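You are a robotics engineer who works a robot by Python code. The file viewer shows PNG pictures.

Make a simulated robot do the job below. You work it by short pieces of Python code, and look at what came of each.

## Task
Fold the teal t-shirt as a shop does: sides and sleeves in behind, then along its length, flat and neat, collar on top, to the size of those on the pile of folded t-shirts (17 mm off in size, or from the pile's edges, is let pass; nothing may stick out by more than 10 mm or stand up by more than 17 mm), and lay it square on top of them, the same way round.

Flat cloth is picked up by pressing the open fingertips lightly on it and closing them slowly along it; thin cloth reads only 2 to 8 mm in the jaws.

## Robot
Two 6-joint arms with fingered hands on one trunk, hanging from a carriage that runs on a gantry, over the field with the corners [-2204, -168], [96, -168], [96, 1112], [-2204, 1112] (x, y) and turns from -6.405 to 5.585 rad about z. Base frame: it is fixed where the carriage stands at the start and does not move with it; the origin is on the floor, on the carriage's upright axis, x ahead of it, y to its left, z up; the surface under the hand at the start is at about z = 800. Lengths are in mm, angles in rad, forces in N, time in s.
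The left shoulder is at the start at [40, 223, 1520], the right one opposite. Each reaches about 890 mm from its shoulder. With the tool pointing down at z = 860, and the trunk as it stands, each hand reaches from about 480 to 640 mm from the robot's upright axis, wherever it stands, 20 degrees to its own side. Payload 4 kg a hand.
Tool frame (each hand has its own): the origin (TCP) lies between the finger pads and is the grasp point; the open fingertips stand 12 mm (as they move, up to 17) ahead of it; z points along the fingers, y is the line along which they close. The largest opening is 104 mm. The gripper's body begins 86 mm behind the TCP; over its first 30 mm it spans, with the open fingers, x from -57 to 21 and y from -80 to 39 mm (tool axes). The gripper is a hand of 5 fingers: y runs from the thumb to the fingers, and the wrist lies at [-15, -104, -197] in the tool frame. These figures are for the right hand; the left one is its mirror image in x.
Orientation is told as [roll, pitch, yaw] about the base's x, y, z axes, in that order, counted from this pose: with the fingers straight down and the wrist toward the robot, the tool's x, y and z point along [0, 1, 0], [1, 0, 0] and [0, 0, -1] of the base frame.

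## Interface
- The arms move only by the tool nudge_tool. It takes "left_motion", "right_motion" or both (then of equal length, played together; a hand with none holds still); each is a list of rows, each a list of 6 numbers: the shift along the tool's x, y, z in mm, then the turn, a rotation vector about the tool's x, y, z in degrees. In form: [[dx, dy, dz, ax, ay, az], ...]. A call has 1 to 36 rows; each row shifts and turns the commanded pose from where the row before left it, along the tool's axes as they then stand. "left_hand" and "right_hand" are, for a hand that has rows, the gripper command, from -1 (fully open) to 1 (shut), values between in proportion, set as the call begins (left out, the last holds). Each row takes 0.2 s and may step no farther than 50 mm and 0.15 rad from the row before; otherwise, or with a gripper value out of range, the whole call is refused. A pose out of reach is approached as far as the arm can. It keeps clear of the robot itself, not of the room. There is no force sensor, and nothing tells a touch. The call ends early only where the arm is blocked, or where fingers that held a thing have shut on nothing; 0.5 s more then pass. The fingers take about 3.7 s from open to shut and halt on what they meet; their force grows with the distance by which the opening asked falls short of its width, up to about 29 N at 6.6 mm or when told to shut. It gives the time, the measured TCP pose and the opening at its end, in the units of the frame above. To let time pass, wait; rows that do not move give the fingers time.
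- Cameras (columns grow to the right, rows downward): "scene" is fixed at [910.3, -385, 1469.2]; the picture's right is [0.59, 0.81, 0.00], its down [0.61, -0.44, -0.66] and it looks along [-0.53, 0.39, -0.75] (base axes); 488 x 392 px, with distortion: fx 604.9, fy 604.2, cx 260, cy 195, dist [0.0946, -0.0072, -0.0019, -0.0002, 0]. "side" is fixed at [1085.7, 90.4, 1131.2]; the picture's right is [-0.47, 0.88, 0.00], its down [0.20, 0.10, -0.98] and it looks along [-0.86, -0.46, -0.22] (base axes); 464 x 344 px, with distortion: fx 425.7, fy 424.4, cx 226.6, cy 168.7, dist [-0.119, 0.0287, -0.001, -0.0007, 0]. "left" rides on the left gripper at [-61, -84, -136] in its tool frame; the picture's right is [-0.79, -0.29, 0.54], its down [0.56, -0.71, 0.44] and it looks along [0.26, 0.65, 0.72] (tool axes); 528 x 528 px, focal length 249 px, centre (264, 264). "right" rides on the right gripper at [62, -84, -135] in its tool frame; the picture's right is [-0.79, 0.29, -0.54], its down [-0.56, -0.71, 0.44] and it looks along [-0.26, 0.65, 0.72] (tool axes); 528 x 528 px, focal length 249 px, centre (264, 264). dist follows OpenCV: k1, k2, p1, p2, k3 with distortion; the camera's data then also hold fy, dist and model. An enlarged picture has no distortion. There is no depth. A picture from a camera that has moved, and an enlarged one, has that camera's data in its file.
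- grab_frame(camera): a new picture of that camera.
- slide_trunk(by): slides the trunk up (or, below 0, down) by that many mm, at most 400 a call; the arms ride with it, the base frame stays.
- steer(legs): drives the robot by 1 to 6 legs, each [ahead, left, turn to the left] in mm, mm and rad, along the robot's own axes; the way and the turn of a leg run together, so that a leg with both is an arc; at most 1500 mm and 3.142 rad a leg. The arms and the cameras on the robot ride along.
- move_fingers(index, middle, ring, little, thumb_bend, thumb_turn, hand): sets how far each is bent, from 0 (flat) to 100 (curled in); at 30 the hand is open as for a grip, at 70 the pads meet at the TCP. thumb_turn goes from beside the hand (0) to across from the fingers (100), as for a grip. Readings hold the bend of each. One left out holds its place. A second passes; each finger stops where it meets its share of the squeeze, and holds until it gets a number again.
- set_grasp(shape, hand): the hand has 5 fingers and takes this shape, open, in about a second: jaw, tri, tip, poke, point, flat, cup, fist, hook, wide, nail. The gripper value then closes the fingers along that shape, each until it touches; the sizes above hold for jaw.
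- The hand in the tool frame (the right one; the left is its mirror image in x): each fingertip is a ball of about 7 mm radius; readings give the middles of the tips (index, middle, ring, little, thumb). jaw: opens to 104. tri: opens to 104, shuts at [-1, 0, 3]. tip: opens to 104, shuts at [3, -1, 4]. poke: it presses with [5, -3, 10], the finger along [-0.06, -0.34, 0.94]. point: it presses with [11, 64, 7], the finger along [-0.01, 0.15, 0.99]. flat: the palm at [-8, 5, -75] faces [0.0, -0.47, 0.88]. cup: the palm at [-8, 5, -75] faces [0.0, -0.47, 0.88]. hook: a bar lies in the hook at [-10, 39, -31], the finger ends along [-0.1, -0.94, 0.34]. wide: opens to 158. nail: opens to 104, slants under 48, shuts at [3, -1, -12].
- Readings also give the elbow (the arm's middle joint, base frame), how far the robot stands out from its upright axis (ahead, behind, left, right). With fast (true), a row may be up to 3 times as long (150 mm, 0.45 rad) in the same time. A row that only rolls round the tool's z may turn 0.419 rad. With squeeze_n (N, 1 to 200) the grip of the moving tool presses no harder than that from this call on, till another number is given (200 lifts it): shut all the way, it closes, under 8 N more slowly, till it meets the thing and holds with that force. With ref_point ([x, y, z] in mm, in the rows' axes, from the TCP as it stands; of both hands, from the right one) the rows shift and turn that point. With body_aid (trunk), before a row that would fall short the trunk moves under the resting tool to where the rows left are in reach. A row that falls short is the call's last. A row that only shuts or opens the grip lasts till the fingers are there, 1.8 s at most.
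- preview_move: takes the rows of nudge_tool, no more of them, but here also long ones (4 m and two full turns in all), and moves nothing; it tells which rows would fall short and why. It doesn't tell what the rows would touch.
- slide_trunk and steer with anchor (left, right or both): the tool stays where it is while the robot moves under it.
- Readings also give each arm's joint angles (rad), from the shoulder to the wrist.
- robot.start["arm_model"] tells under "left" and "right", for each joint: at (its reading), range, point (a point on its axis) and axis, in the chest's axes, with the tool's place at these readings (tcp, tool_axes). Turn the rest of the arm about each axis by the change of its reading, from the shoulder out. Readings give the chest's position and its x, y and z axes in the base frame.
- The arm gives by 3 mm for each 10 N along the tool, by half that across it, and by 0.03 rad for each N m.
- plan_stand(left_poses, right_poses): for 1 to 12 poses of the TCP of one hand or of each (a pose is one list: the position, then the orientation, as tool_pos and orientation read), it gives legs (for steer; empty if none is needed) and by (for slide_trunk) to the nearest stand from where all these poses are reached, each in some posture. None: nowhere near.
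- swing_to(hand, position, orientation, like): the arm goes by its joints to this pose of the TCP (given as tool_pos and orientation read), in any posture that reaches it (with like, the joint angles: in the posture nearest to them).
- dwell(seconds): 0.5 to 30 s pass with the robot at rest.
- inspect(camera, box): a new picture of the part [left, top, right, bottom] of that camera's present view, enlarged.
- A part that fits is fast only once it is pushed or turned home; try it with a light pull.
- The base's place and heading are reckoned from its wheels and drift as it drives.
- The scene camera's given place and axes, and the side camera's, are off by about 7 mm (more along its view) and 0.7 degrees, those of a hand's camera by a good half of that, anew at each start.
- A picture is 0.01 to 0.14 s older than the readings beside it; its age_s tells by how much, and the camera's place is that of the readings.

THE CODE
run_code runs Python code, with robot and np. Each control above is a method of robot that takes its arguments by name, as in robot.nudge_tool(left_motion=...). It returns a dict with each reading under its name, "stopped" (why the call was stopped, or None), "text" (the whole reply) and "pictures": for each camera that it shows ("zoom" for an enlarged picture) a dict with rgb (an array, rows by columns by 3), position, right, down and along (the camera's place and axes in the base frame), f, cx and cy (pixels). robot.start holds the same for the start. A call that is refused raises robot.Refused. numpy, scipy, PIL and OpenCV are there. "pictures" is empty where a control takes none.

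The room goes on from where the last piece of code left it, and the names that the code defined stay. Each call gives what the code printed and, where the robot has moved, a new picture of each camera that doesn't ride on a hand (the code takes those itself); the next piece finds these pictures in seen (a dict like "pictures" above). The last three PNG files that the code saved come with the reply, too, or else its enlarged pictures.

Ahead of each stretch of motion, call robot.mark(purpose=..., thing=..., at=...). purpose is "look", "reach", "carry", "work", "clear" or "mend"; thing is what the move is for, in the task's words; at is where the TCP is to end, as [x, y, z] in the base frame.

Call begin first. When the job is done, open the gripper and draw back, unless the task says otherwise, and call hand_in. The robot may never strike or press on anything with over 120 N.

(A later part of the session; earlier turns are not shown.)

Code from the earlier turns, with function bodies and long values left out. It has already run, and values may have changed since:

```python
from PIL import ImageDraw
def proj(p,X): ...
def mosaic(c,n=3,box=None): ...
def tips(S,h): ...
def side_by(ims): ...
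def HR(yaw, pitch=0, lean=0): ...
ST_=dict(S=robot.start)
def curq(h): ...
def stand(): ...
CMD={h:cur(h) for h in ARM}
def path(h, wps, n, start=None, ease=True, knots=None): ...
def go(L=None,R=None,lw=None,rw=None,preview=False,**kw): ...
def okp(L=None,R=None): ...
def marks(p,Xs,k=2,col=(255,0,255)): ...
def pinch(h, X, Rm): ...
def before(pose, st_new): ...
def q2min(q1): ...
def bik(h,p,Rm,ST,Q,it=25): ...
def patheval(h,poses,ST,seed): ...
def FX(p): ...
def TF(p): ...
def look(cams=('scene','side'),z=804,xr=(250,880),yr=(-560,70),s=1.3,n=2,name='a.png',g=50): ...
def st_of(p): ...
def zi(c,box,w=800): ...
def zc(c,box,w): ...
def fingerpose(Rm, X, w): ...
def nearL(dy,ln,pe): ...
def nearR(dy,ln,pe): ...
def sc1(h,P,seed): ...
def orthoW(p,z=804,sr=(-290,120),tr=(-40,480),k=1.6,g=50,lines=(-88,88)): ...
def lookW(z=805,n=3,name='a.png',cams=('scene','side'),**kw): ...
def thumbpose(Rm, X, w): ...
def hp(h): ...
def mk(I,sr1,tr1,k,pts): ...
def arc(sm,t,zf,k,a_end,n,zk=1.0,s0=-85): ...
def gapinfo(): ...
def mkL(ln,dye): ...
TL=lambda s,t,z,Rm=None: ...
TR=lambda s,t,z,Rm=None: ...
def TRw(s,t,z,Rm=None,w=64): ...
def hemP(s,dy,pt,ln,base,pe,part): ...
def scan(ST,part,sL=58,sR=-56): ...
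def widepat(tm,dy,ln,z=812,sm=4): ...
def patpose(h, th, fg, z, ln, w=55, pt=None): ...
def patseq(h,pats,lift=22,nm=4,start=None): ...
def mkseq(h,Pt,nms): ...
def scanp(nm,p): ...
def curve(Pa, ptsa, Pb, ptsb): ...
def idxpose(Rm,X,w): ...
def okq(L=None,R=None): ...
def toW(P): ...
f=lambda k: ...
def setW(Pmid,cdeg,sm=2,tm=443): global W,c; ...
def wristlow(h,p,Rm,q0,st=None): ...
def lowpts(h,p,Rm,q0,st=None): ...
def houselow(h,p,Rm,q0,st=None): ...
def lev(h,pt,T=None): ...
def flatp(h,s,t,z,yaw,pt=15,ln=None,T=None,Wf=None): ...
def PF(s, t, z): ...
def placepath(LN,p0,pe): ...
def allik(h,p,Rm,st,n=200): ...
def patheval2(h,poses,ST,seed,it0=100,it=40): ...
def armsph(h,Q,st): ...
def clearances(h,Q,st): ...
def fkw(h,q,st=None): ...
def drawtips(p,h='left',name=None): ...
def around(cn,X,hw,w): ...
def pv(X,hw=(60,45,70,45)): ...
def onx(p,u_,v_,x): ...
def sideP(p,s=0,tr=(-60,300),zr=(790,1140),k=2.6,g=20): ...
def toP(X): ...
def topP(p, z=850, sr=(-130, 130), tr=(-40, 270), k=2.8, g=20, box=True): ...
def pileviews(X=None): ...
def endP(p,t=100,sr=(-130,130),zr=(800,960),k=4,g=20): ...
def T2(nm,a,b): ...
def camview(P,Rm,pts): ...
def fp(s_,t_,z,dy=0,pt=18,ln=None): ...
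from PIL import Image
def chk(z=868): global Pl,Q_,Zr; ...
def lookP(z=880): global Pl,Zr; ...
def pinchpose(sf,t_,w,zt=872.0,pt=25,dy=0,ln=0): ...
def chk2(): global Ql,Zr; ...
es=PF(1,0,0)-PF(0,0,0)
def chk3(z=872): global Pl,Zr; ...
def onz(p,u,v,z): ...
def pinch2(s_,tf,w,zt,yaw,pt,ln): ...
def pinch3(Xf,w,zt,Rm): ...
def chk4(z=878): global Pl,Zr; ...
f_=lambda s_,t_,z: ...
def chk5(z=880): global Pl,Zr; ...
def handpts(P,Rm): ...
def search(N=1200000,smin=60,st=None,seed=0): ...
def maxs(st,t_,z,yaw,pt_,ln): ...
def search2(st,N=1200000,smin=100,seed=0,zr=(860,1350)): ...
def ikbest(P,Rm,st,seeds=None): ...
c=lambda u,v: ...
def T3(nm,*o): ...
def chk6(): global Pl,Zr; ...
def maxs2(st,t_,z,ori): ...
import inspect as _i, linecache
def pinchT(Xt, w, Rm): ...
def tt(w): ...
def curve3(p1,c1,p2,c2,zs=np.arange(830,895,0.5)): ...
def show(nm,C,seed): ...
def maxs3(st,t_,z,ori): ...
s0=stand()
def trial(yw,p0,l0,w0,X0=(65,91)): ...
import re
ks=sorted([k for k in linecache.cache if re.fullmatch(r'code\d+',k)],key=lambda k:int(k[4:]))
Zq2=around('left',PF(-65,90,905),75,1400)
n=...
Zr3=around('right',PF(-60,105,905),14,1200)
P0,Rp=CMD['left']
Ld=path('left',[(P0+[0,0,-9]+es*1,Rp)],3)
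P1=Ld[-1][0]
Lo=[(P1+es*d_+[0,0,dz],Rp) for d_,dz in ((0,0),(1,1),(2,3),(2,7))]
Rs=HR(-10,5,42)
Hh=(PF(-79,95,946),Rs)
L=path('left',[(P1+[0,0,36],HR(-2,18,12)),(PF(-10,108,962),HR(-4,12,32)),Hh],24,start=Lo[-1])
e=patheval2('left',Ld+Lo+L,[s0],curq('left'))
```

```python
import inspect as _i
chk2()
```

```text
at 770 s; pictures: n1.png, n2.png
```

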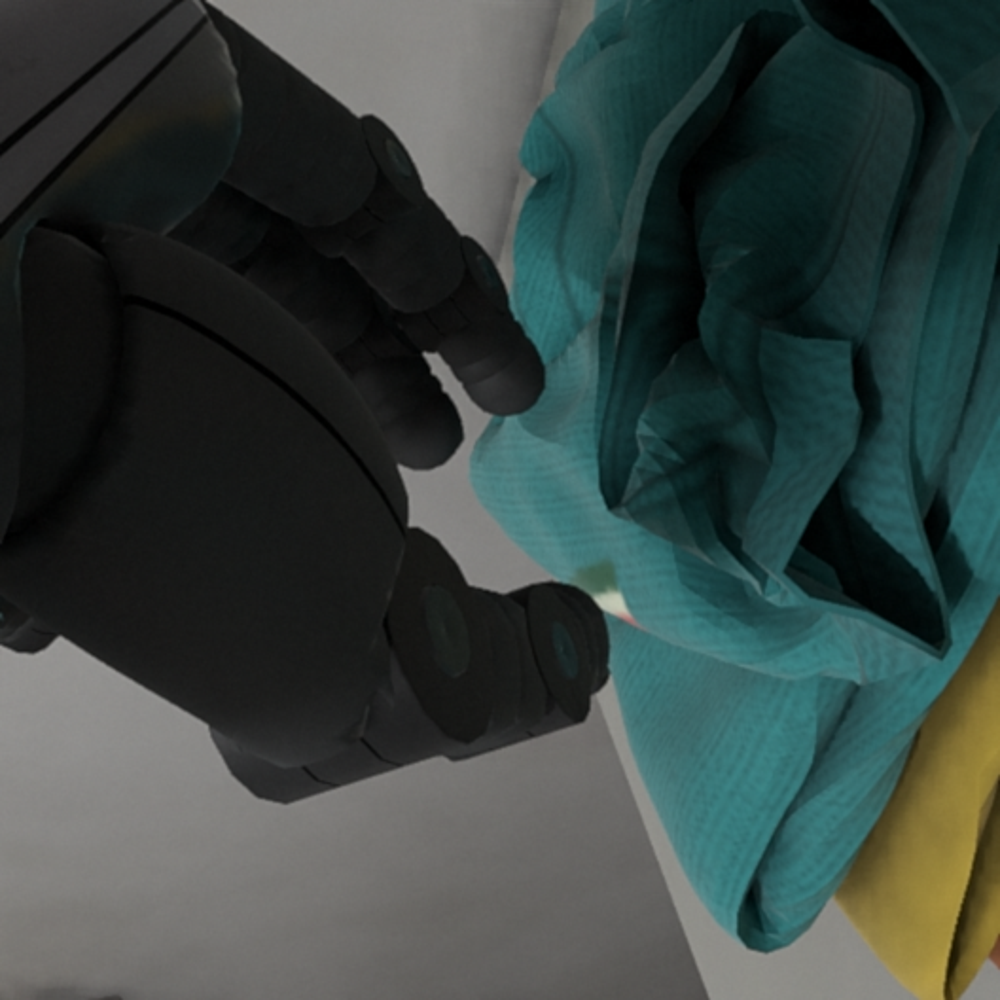

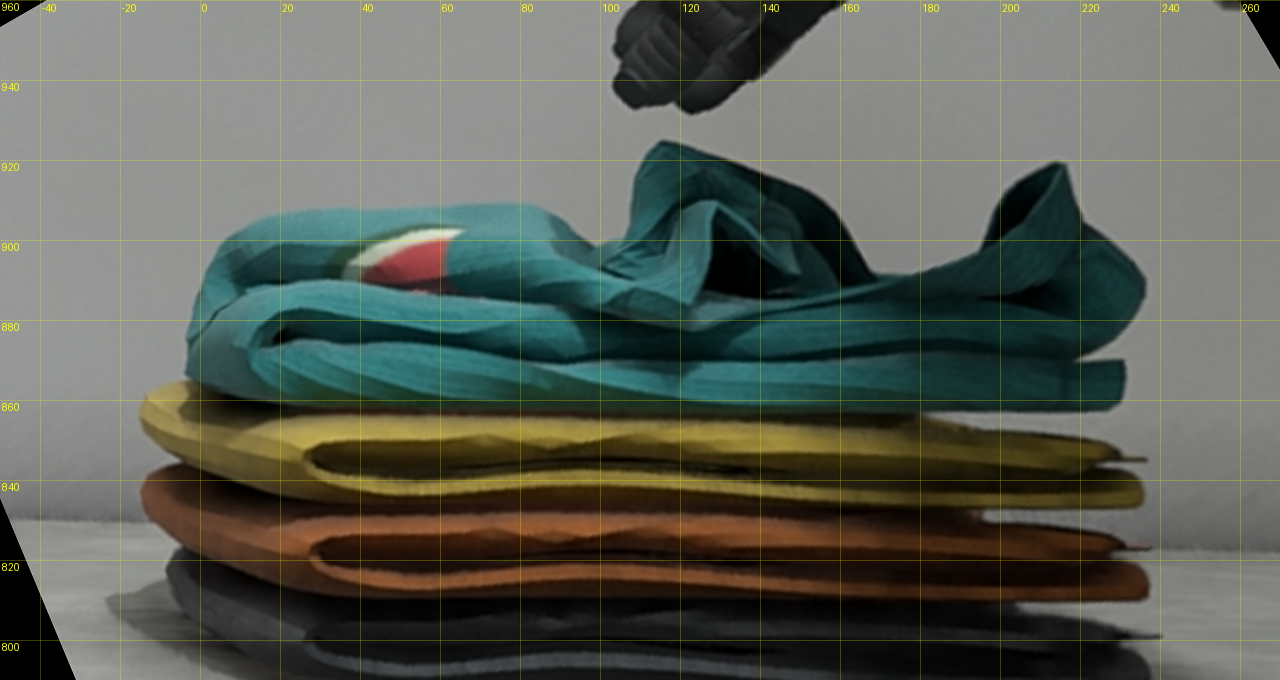

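```python
A=around('scene',PF(0,100,890),75,1000); B=around('side',PF(0,100,890),170,1000)
Image.fromarray(A['rgb']).save('n1.png'); Image.fromarray(B['rgb']).save('n2.png')
Pl=TF(mosaic('left',2)); Image.fromarray(Pl['rgb']).save('n3.png')
print(toP(tips(ST_['S'],'left')).round(1), toP(Pl['position']))
```

```text
[[ -58.8  106.   939.3]
 [ -55.1   93.   951.4]
 [ -96.7  106.6 1002.7]
 [ -96.5   99.2 1018.3]
 [ -97.2   84.9  941.3]] [-214.274  188.758 1002.477]
at 770 s; pictures: n1.png, n2.png, n3.png
```

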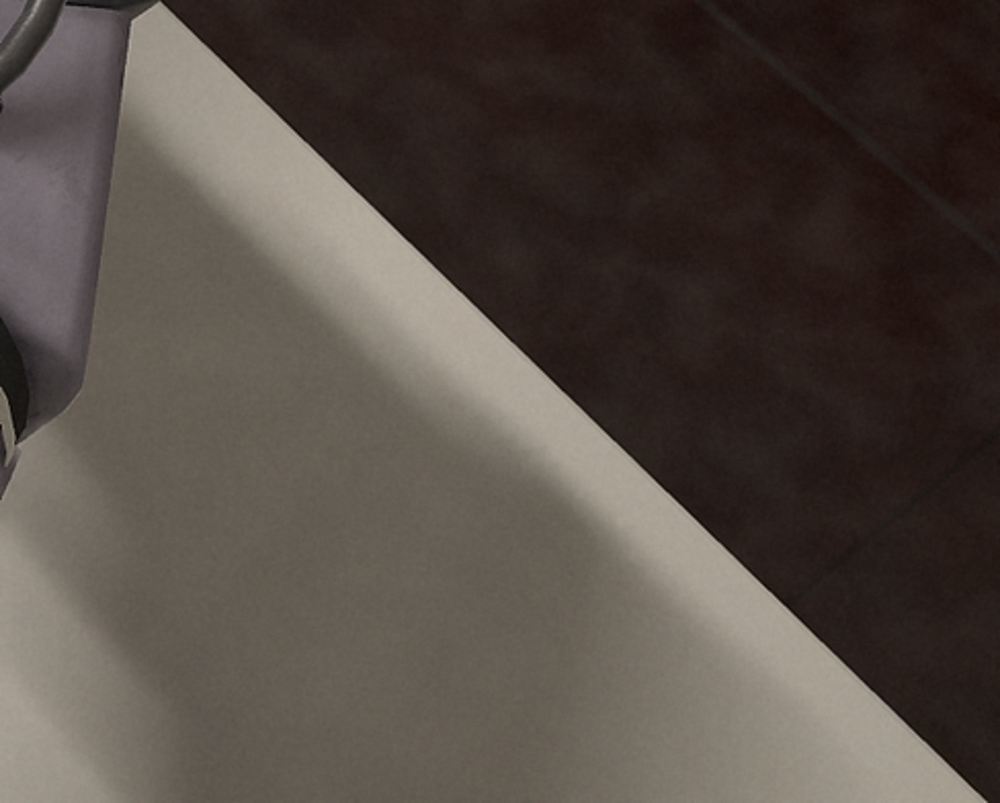

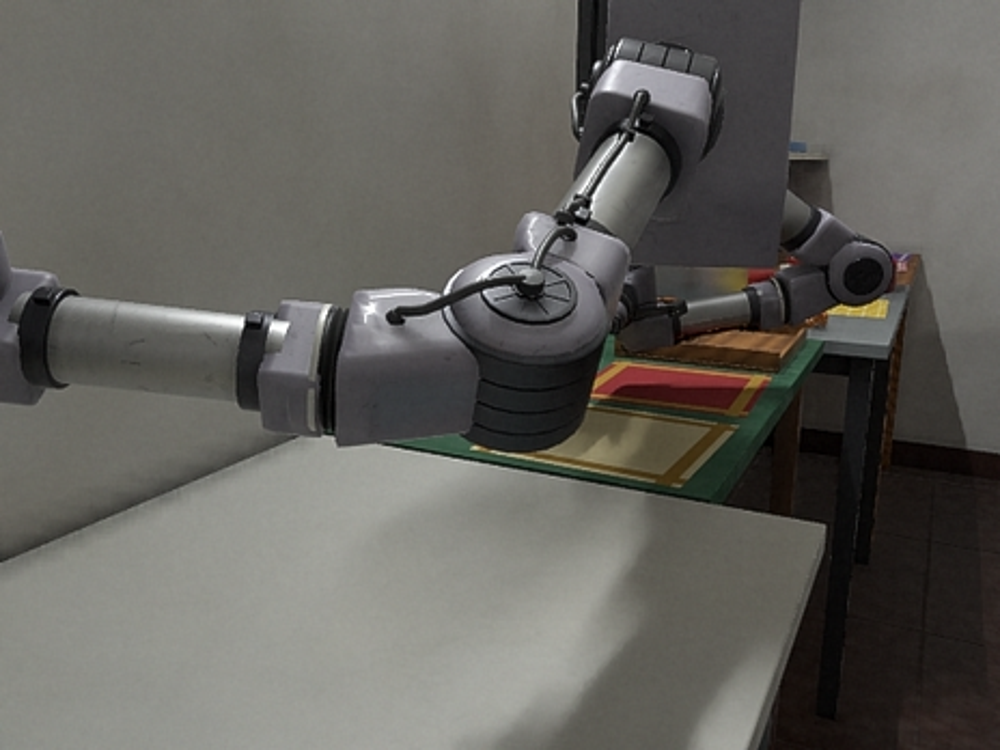

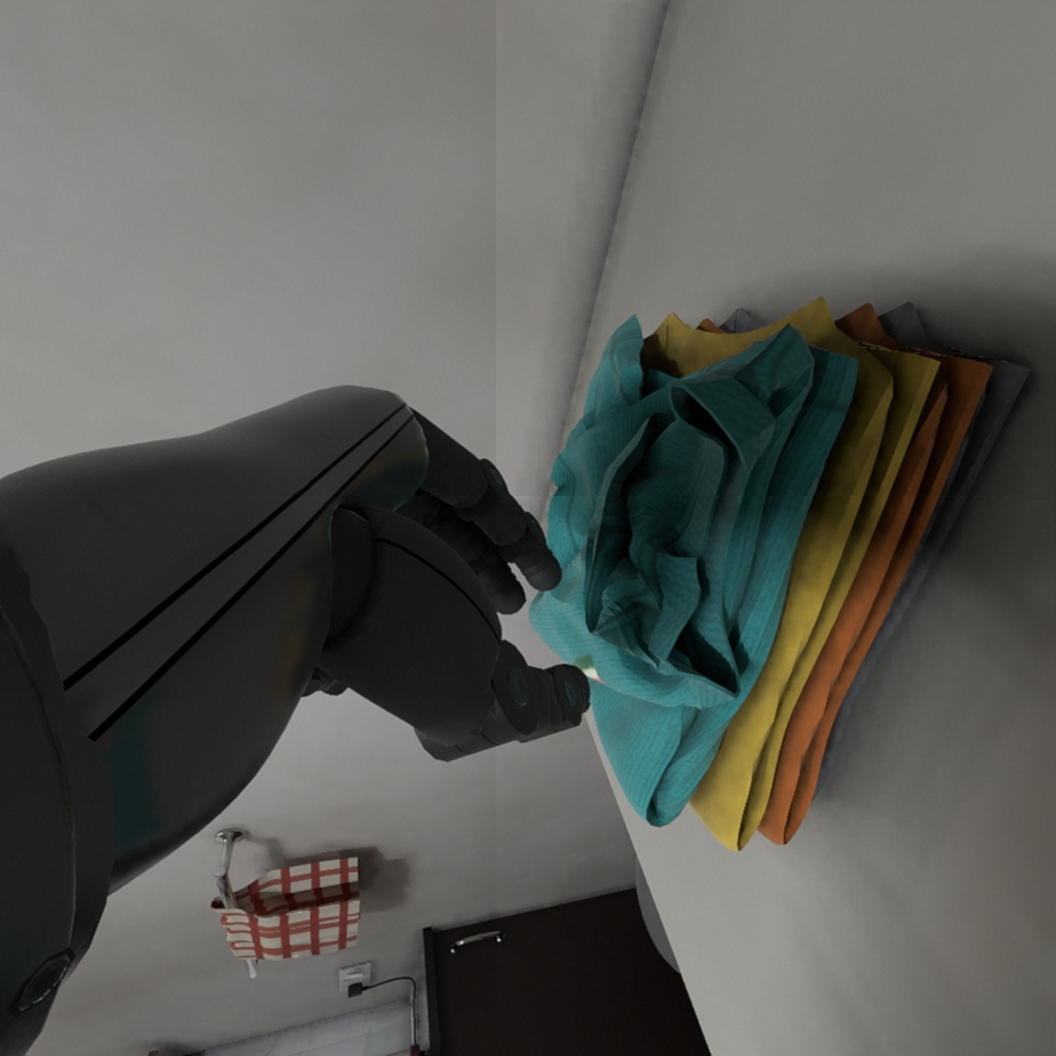

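```python
Rs=HR(-10,5,42)
P0=(PF(-79,95,921),Rs)
wp=[(PF(-55,108,955),HR(-14,5,43)),(PF(-15,135,973),HR(-32,5,46)),(PF(25,160,967),HR(-48,6,49)),(PF(58,178,940),HR(-60,6,50)),(PF(74,187,910),HR(-66,6,51)),(PF(78,190,898),HR(-67,7,52))]
L=path('left',wp,26,start=P0)
e=patheval2('left',[P0]+L,[stand()],curq('left')); print({k:v for k,v in e.items() if k!='Q'}); print(e['Q'][::4,0].round(2))
for p,Rm in L[::3]+[L[-1]]:
    H=toP(handpts(p,Rm)); print(toP(p).round(0),'cam',H[-3].round(0),'wrist',H[-2].round(0), 'tips',toP(p+tt(2)@Rm.T)[[0,1,3]].round(0).tolist())
```

```text
{'ok': array([ True]), 'marg': array([0.249]), 'sv': array([0.]), 'dq': array([0.203]), 'score': array([0.])}
[[ 0.21  1.04  1.31  0.01 -1.61  0.6 ]
 [ 0.31  1.05  1.25 -0.02 -1.57  0.48]
 [ 0.32  1.08  1.22  0.02 -1.41  0.35]
 [ 0.3   1.13  1.17  0.11 -1.17  0.2 ]
 [ 0.33  1.13  1.05  0.18 -0.87 -0.01]
 [ 0.49  1.07  0.82  0.32 -0.62 -0.37]
 [ 0.73  1.    0.52  0.51 -0.44 -0.84]]
[-75.  97. 928.] cam [-210.  188.  980.] wrist [-230.  163. 1074.] tips [[-68.0, 102.0, 921.0], [-64.0, 91.0, 932.0], [-83.0, 92.0, 924.0]]
[-61. 105. 949.] cam [-200.  191. 1000.] wrist [-219.  165. 1095.] tips [[-54.0, 110.0, 943.0], [-49.0, 99.0, 954.0], [-68.0, 99.0, 946.0]]
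[-42. 116. 964.] cam [-191.  186. 1011.] wrist [-209.  161. 1106.] tips [[-36.0, 122.0, 957.0], [-30.0, 112.0, 969.0], [-49.0, 110.0, 960.0]]
[-21. 131. 972.] cam [-180.  177. 1017.] wrist [-195.  151. 1111.] tips [[-15.0, 138.0, 966.0], [-8.0, 129.0, 978.0], [-26.0, 123.0, 969.0]]
[  4. 147. 971.] cam [-162.  165. 1010.] wrist [-175.  138. 1105.] tips [[8.0, 154.0, 965.0], [16.0, 147.0, 977.0], [-0.0, 139.0, 968.0]]
[ 29. 162. 966.] cam [-139.  153. 1000.] wrist [-150.  124. 1094.] tips [[32.0, 170.0, 959.0], [41.0, 164.0, 972.0], [26.0, 153.0, 963.0]]
[ 51. 174. 948.] cam [-114.  142.  980.] wrist [-122.  113. 1075.] tips [[54.0, 183.0, 941.0], [63.0, 178.0, 954.0], [50.0, 165.0, 945.0]]
[ 67. 183. 926.] cam [-94. 134. 956.] wrist [-101.  105. 1051.] tips [[69.0, 191.0, 919.0], [78.0, 188.0, 932.0], [67.0, 174.0, 923.0]]
[ 76. 189. 904.] cam [-83. 131. 931.] wrist [ -89.  100. 1026.] tips [[77.0, 197.0, 898.0], [87.0, 194.0, 911.0], [77.0, 179.0, 901.0]]
[ 78. 190. 898.] cam [-80. 131. 923.] wrist [ -88.  100. 1017.] tips [[79.0, 199.0, 892.0], [89.0, 196.0, 905.0], [79.0, 181.0, 895.0]]
at 770 s; pictures: none, as the robot has not moved
```

```python
Q=e['Q'][:,0]
for i,(p,Rm) in enumerate([P0]+L):
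    s=bik('left',p,Rm,[stand()],Q[i:i+1].copy(),5); print(i,s['q'][0].round(2),s['sv'].round(1),s['err'].round(2))
print(robot.start['arm_model']['left'])
```

```text
0 [ 0.21  1.04  1.31  0.01 -1.61  0.6 ] [41.9] [0.01]
1 [ 0.23  1.05  1.3   0.01 -1.61  0.57] [41.5] [0.09]
2 [ 0.25  1.05  1.29  0.   -1.6   0.55] [41.4] [0.12]
3 [ 0.28  1.05  1.27 -0.01 -1.58  0.51] [41.5] [0.14]
4 [ 0.31  1.05  1.25 -0.02 -1.57  0.48] [41.9] [0.15]
5 [ 0.34  1.04  1.22 -0.03 -1.54  0.44] [42.7] [0.15]
6 [ 0.34  1.06  1.23 -0.02 -1.5   0.41] [41.7] [0.]
7 [ 0.33  1.07  1.23  0.   -1.46  0.38] [40.6] [0.]
8 [ 0.32  1.08  1.22  0.02 -1.41  0.35] [39.6] [0.]
9 [ 0.32  1.1   1.22  0.05 -1.36  0.31] [38.7] [0.]
10 [ 0.31  1.11  1.21  0.07 -1.3   0.27] [38.] [0.]
11 [ 0.3   1.12  1.19  0.09 -1.24  0.24] [37.6] [0.]
12 [ 0.3   1.13  1.17  0.11 -1.17  0.2 ] [37.4] [0.]
13 [ 0.29  1.13  1.15  0.12 -1.09  0.16] [37.7] [0.01]
14 [ 0.3   1.13  1.12  0.14 -1.02  0.11] [38.2] [0.01]
15 [ 0.31  1.13  1.09  0.16 -0.94  0.06] [38.8] [0.01]
16 [ 0.33  1.13  1.05  0.18 -0.87 -0.01] [39.5] [0.01]
17 [ 0.36  1.11  0.99  0.21 -0.81 -0.08] [40.4] [0.01]
18 [ 0.4   1.1   0.94  0.23 -0.74 -0.17] [40.7] [0.02]
19 [ 0.44  1.08  0.88  0.27 -0.68 -0.27] [40.1] [0.02]
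20 [ 0.49  1.07  0.82  0.32 -0.62 -0.37] [38.4] [0.02]
21 [ 0.54  1.05  0.75  0.36 -0.57 -0.48] [35.8] [0.02]
22 [ 0.59  1.03  0.68  0.4  -0.52 -0.58] [32.1] [0.03]
23 [ 0.66  1.02  0.61  0.45 -0.48 -0.7 ] [27.2] [0.05]
24 [ 0.73  1.    0.52  0.51 -0.44 -0.84] [20.6] [0.09]
25 [ 0.8   0.99  0.44  0.55 -0.4  -0.95] [13.6] [0.14]
26 [ 0.94  0.97  0.28  0.62 -0.33 -1.15] [0.] [0.47]
{'at': [0.51295, -0.29531, 0.0, 0.97075, 2.75518, 0.87022, -2.92482], 'range': [[-1.15192, 2.96706], [-0.40143, 2.56563], [0.0, 0.0], [0.03491, 2.51327], [-2.86234, 2.86234], [-2.00713, 2.00713], [-3.00197, 3.00197]], 'point': [[40.0, 152.4, 0.0], [40.0, 223.0, 0.0], [88.5, 193.0, -86.0], [227.9, 122.9, -272.0], [322.1, 99.3, -307.7], [518.0, 3.7, -329.6], [551.1, 3.7, -373.5]], 'axis': [[0.0, -1.0, 0.0], [0.8713, 0.0, 0.4908], [0.0, 0.0, 0.0], [-0.1428, -0.9567, 0.2535], [-0.9842, 0.1643, 0.0657], [0.1717, 0.9767, 0.1289], [-0.6017, 0.0004, 0.7987]], 'slides': [False, False, False, False, False, False, False], 'tcp': [622.4, -11.4, -526.8], 'tool_axes': [[-0.0001, 1.0, -0.0005], [1.0, 0.0001, -0.0002], [-0.0002, -0.0005, -1.0]]}
at 770 s; pictures: none, as the robot has not moved
```

```python
robot.mark(purpose='mend',thing="teal t-shirt: far shoulder corner of the turned-back top half",at=PF(-79,95,921).round(1).tolist())
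L=path('left',[P0],4)
if okp(L): 
    r=go(L)
    chk2()
```

```text
t 771.3 stopped None base [96.5, -160.9, -1.291] chest [96.4, -164.0, 1170.6] hd -73.81
  left [963.4, -259.4, 919.8] [ 42.1  -5.1 -10. ] w 29.1 q [ 0.21  1.04  1.31  0.   -1.61  0.6 ]
  right [90.6, -278.7, 861.1] [ 10.8 -35.9 -10.7] w 96.0 q [-1.06  0.24  2.46 -1.68  1.04  1.68]
   left meas-cmd [ 0.3  0.2 -1.2] [ 0.1 -0.1 -0. ] tips [[984.4, -265.9, 913.9], [985.3, -252.4, 926.0], [947.6, -274.5, 977.3], [942.4, -253.5, 915.9]]
at 771 s; pictures: scene, side, n1.png, n2.png
```

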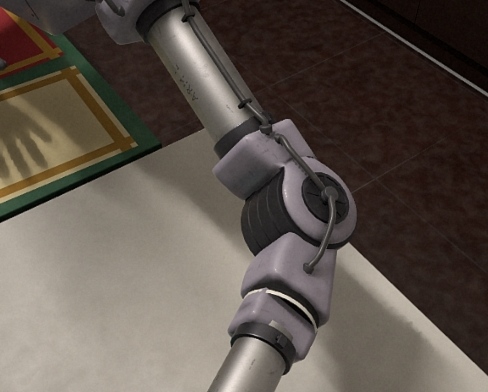

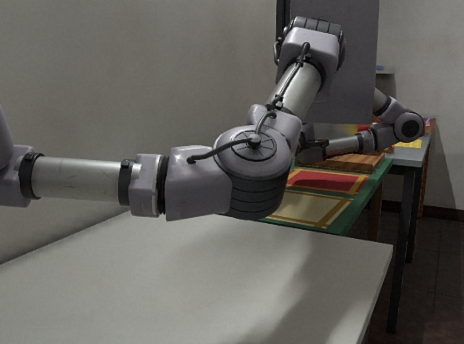

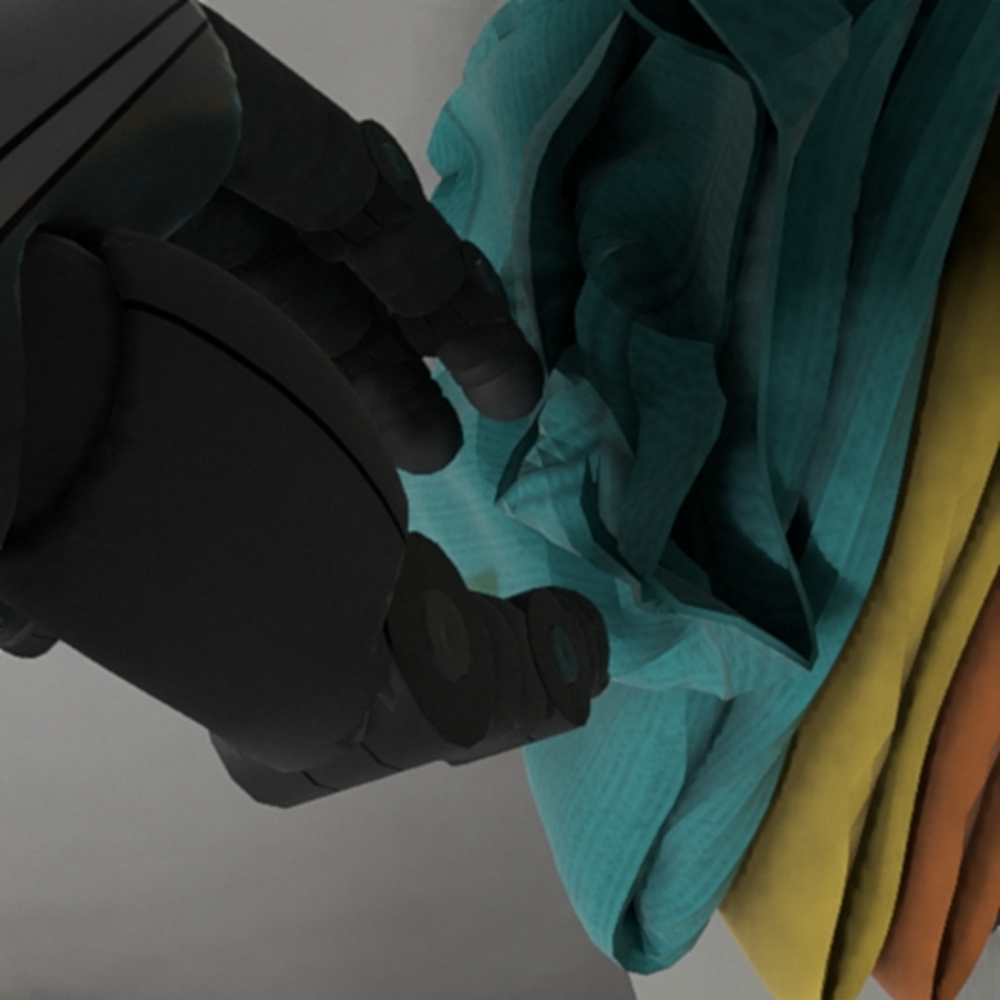

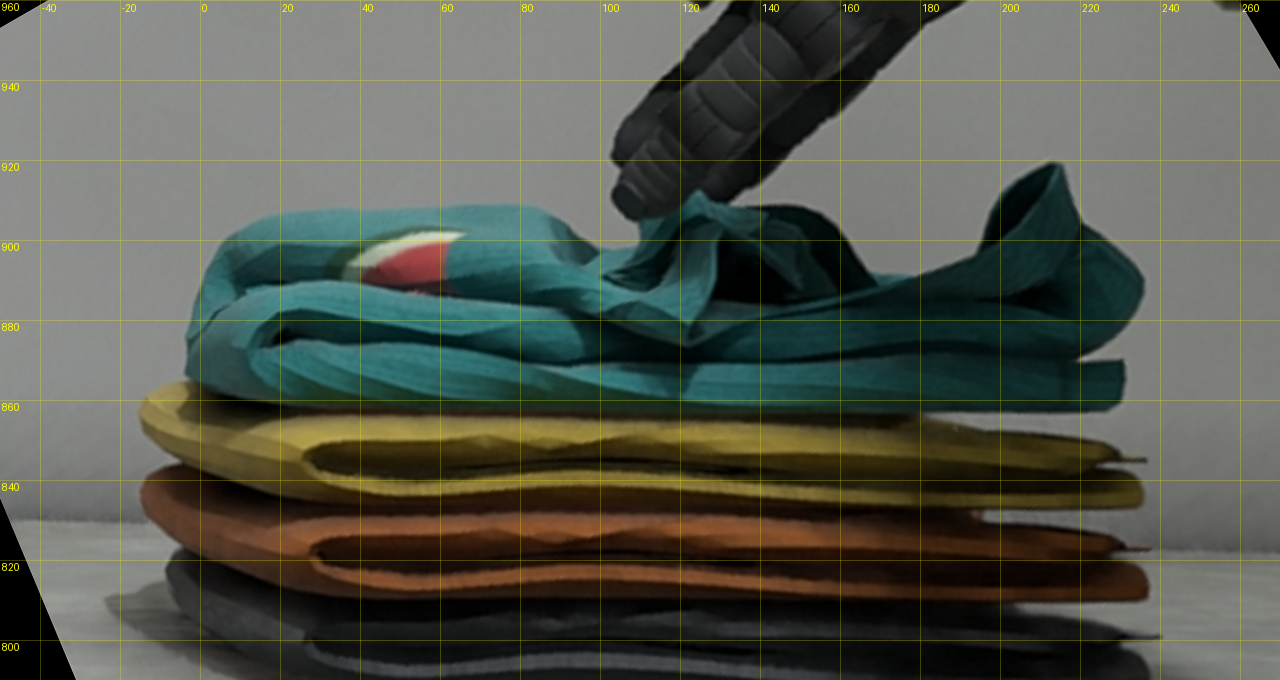

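```python
X=PF(-79,95,912)
Za=around('left',X,50,900); Zb=around('right',X,14,900)
def mark(Z,pts):
    I=Image.fromarray(Z['rgb']).copy(); d=ImageDraw.Draw(I)
    for nm,P in pts.items():
        u,v=proj(Z,P); d.ellipse([u-4,v-4,u+4,v+4],outline=(255,255,0)); d.text((u+6,v-4),nm,fill=(255,255,0))
    return I
T=tips(ST_['S'],'left')
pts={'idx':T[0],'mid':T[1],'th':T[4],'bite':(T[0]+T[4])/2,'b-8':(T[0]+T[4])/2-[0,0,8]}
side_by([mark(Za,pts),mark(Zb,pts)]).save('n1.png'); print(toP(T).round(1)); print(Za['rgb'].shape,Zb['rgb'].shape)
```

```text
[[-59.5 105.6 913.9]
 [-55.7  92.7 926. ]
 [-97.3 106.2 977.3]
 [-97.2  98.8 992.9]
 [-97.9  84.6 915.9]]
(900, 900, 3) (900, 900, 3)
at 771 s; pictures: n1.png
```

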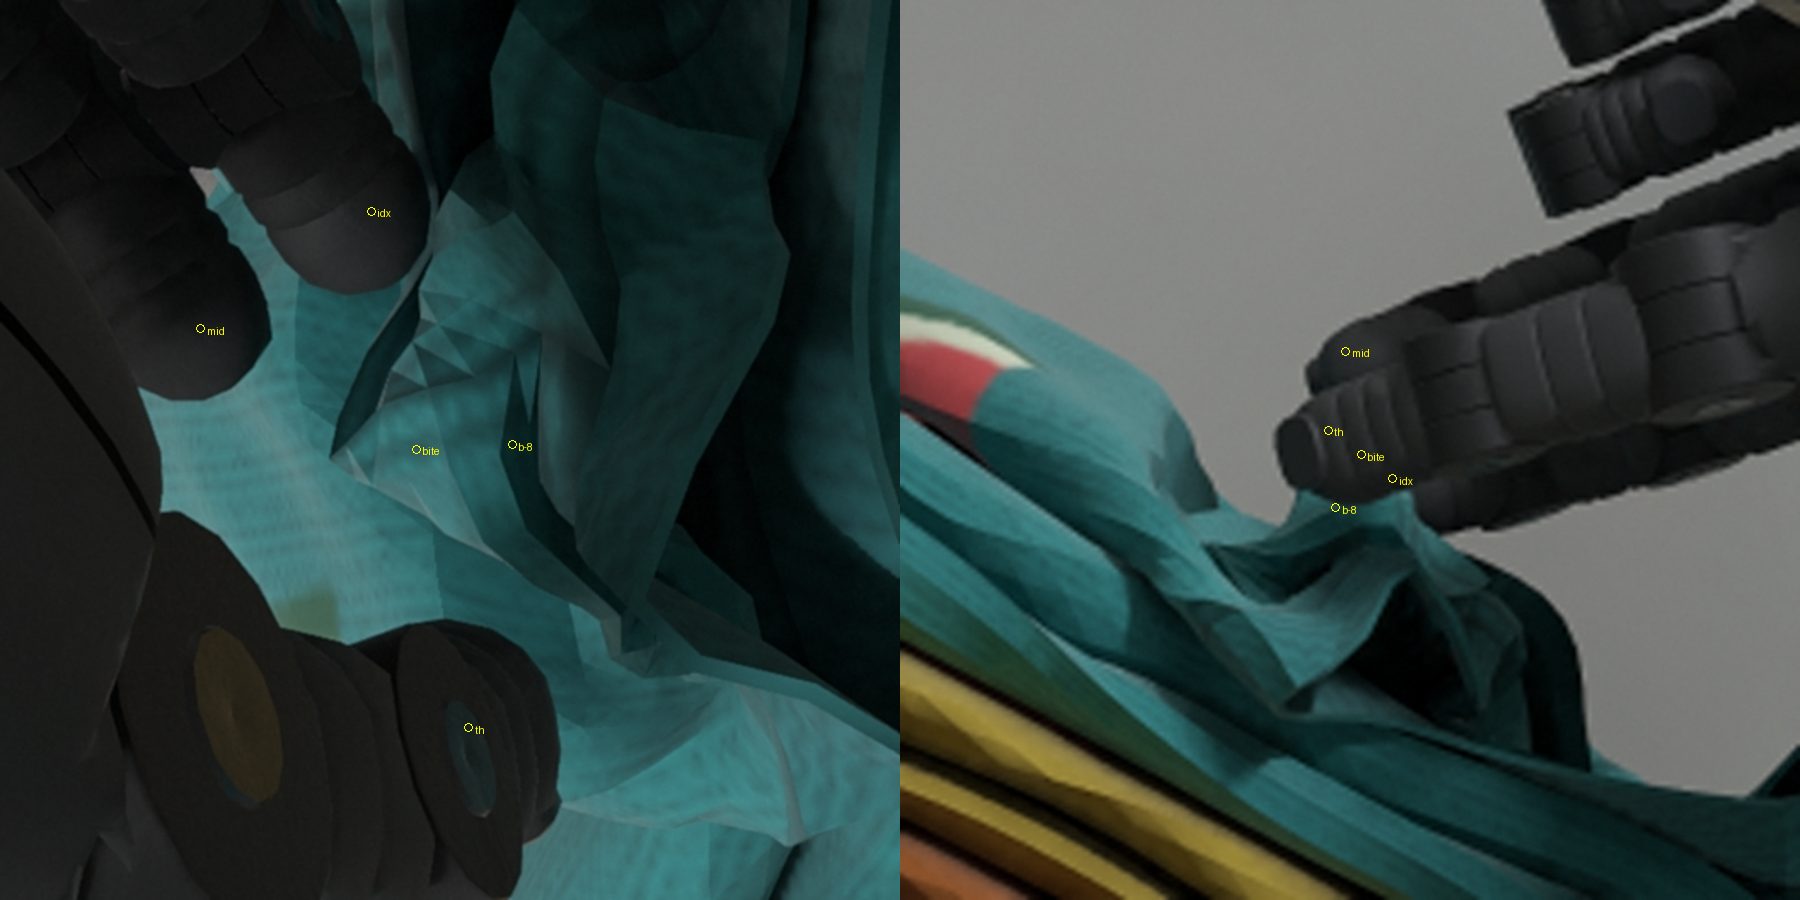

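```python
for z in (906,910,914,918,922):
    P=onz(Za,332,457,z); print(z,P,np.round(proj(Zb,PF(*P)),0))
T3('knot2',(Za,625,650),(Zb,1408-900,492))
T3('tip low',(Za,790,840),(Zb,1208-900,542))
print(toP(Za['position']),toP(Zb['position']))
```

```text
906 [-40.2  68.3 906. ] [210. 383.]
910 [-50.   75.1 910. ] [278. 390.]
914 [-59.8  81.8 914. ] [347. 396.]
918 [-69.6  88.6 918. ] [416. 403.]
922 [-79.4  95.3 922. ] [486. 409.]
knot2 [-106.5   96.9  912.2] [2.1 2.1]
tip low [-103.8   76.   893.4] [2. 2.]
[-214.837  188.537  977.277] [-1062.302  -161.904   928.966]
at 771 s; pictures: none, as the robot has not moved
```

```python
robot.mark(purpose='mend',thing="teal t-shirt: pinch the far shoulder corner",at=PF(-78,94,917).round(1).tolist())
Pc=(PF(-78,94,917),Rs)
L=path('left',[Pc],3)+[Pc]*6
r=go(L,lw=0); gapinfo()
X=PF(-79,95,912)
Za=around('left',X,70,900); Zb=around('right',X,16,900)
side_by([Image.fromarray(Za['rgb']),Image.fromarray(Zb['rgb'])]).save('n1.png')
```

```text
t 773.6 stopped None base [96.5, -160.9, -1.291] chest [96.4, -164.0, 1170.6] hd -73.81
  left [964.2, -258.4, 916.2] [ 42.1  -5.1 -10. ] w 0.0 q [ 0.21  1.04  1.3   0.   -1.6   0.6 ]
  right [90.7, -278.7, 861.1] [ 10.8 -35.9 -10.7] w 96.0 q [-1.06  0.24  2.46 -1.68  1.04  1.68]
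   left meas-cmd [ 0.4  0.1 -0.8] [ 0.1 -0.1 -0. ] tips [[966.1, -260.6, 909.0], [964.9, -249.1, 920.9], [948.9, -275.9, 977.0], [962.0, -255.2, 913.8]]
left thumb-index 8.3 thumb-middle 9.8 0.0
right thumb-index 50.6 thumb-middle 74.8 96.0
at 774 s; pictures: scene, side, n1.png
```

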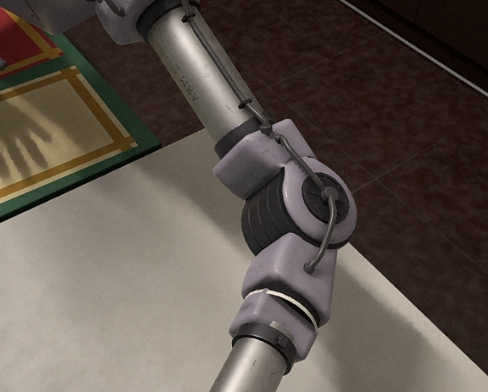

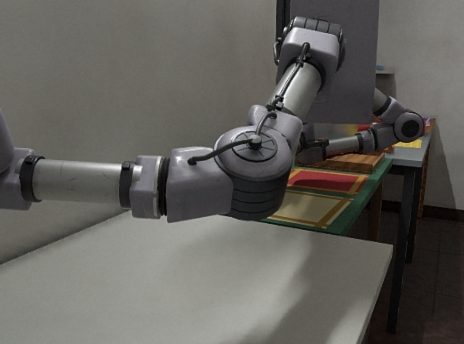

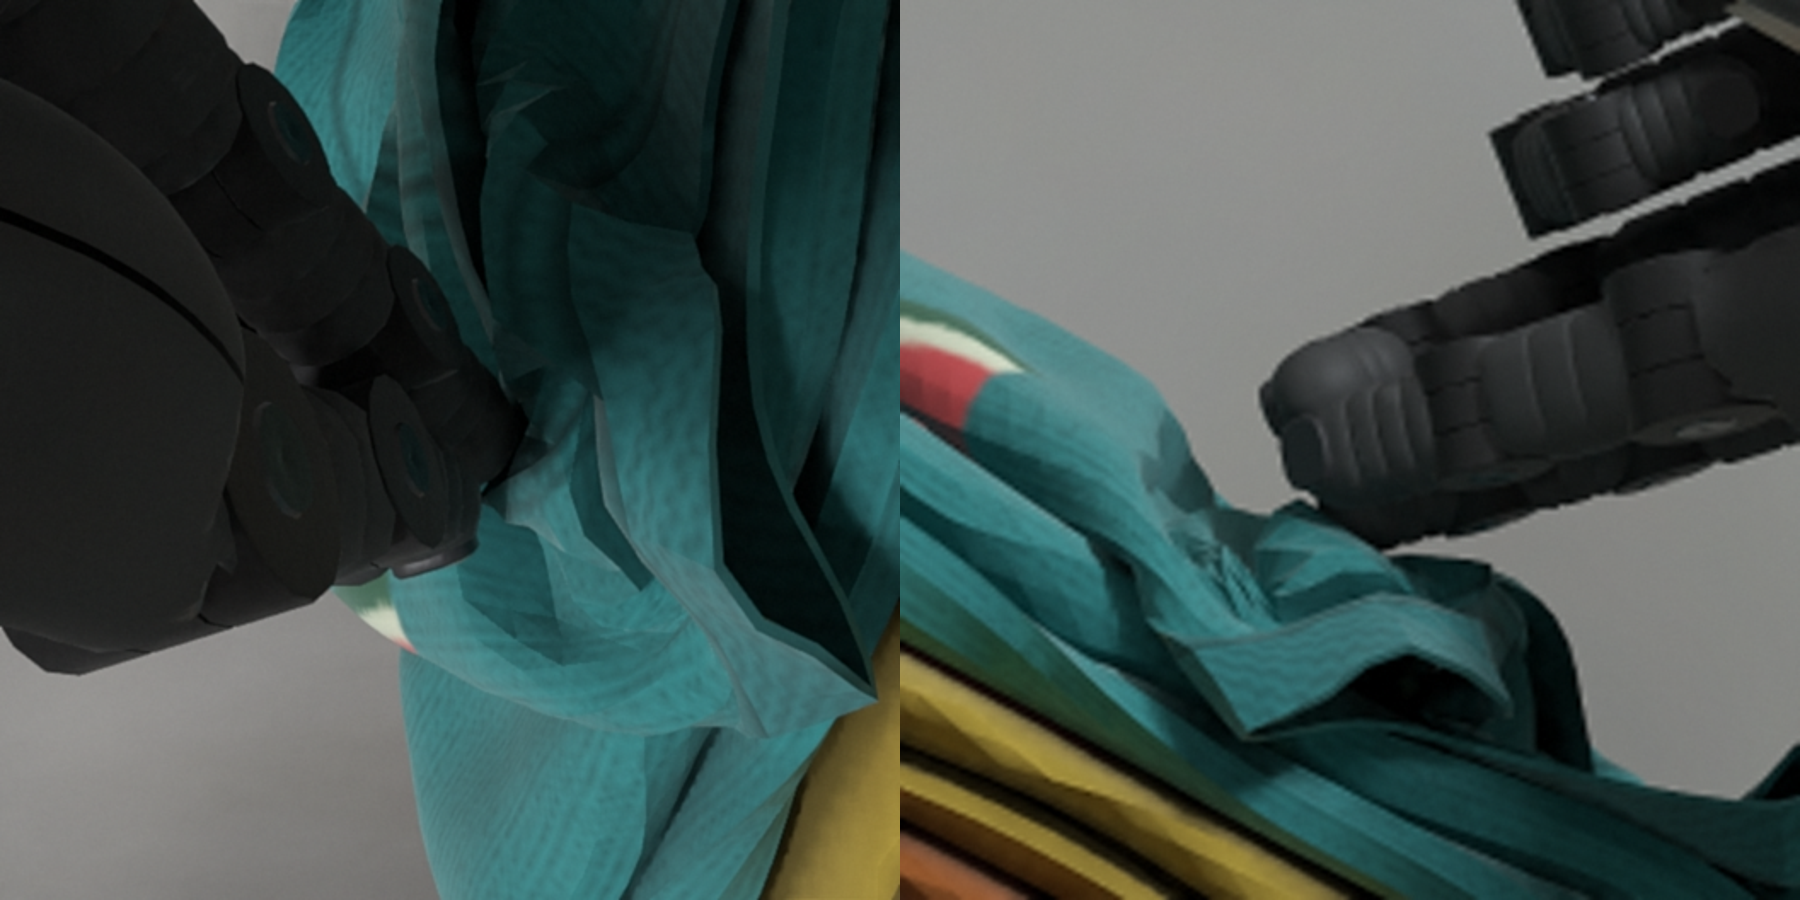

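```python
robot.mark(purpose='mend',thing="teal t-shirt: reopen for a deeper bite on the far shoulder",at=PF(-78,94,930).round(1).tolist())
Pc=(PF(-78,94,930),Rs)
L=path('left',[Pc],3)+[Pc]*6
r=go(L,lw=46); gapinfo()
X=PF(-79,105,900)
Za=around('left',X,80,1000); Zb=around('right',X,22,1000)
Image.fromarray(Za['rgb']).save('n1.png'); Image.fromarray(Zb['rgb']).save('n2.png')
```

```text
t 776.0 stopped None base [96.5, -160.9, -1.291] chest [96.4, -164.0, 1170.6] hd -73.81
  left [963.9, -258.6, 928.7] [ 42.1  -5.  -10. ] w 44.2 q [ 0.21  1.06  1.32  0.02 -1.62  0.59]
  right [90.7, -278.7, 861.1] [ 10.8 -35.9 -10.7] w 96.0 q [-1.06  0.24  2.46 -1.68  1.04  1.68]
   left meas-cmd [ 0.1 -0.1 -1.3] [ 0.1 -0.  -0. ] tips [[994.6, -266.9, 922.6], [995.0, -254.3, 935.9], [948.5, -273.9, 986.1], [934.4, -250.4, 924.4]]
left thumb-index 62.4 thumb-middle 61.8 44.2
right thumb-index 50.6 thumb-middle 74.8 96.0
at 776 s; pictures: scene, side, n1.png, n2.png
```

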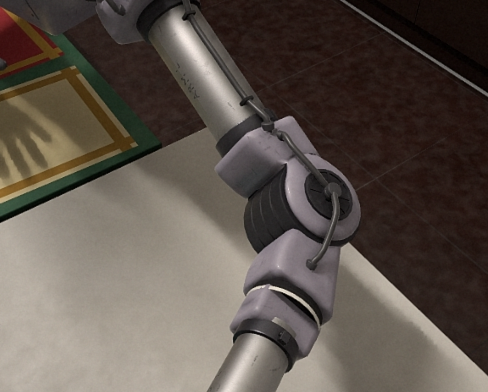

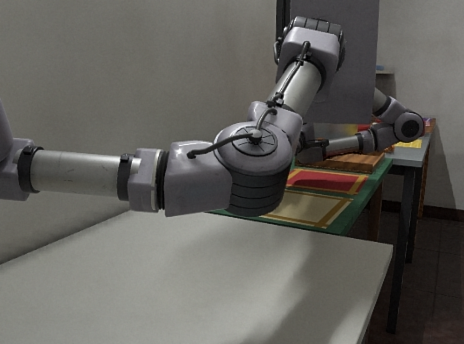

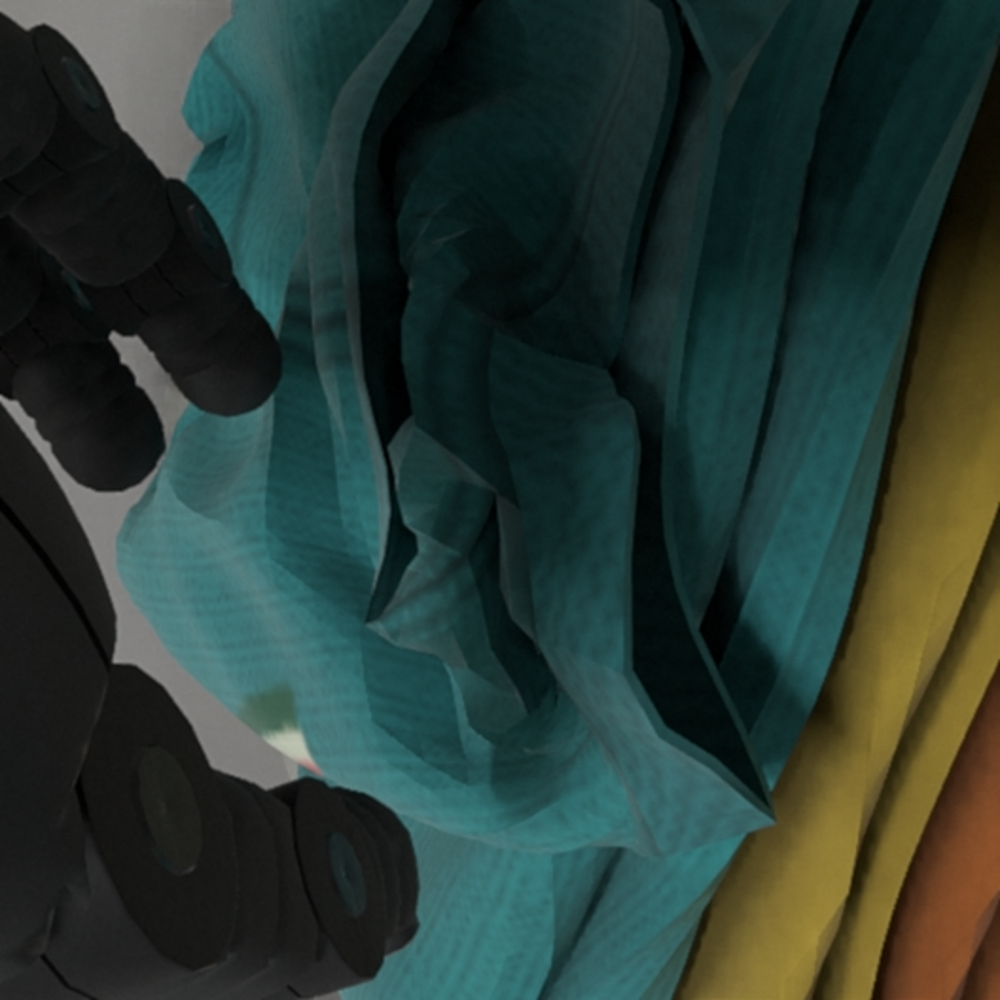

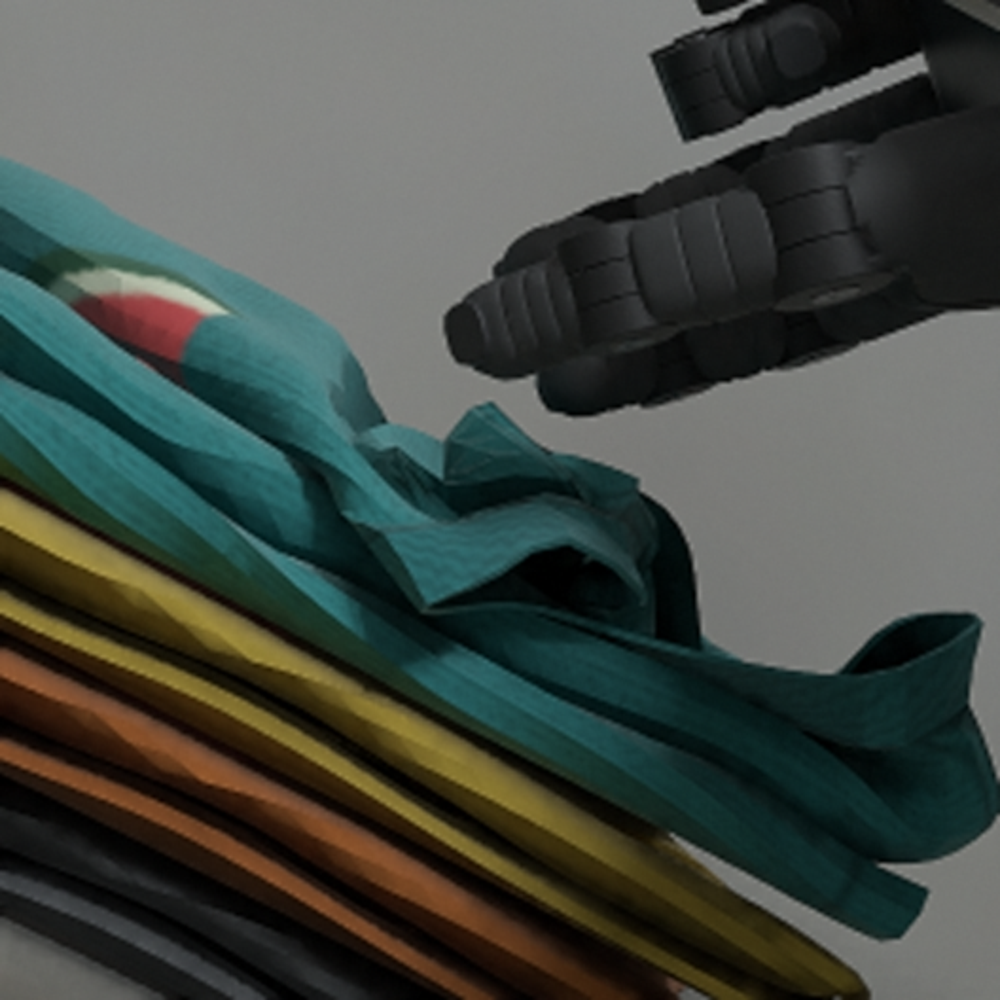

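```python
T3('peak',(Za,368,623),(Zb,490,403))
T3('collar corner',(Za,775,822),(Zb,425,612))
T3('collar inner',(Za,657,857),(Zb,345,515))
T3('band arch',(Za,633,670),(Zb,575,545))
T3('band end',(Za,633,410),(Zb,645,608))
T3('bump',(Za,412,420),(Zb,638,480))
Pl=TF(mosaic('left',2))
side_by([Image.fromarray(Pl['rgb'][250:950,400:1056]).resize((937,1000),Image.BICUBIC),topP(Pl,895,sr=(-140,130),k=3.3)]).save('n1.png')
```

```text
peak [-80.7  91.8 913.1] [1.6 1.6]
collar corner [-112.5   88.2  879.7] [2.3 2.3]
collar inner [-101.9   73.6  885.2] [0.2 0.2]
band arch [-110.4  106.5  900.4] [1.9 1.9]
band end [-95.1 126.2 896.3] [2. 2.]
bump [-83.5 119.1 914. ] [1.8 1.8]
at 776 s; pictures: n1.png
```

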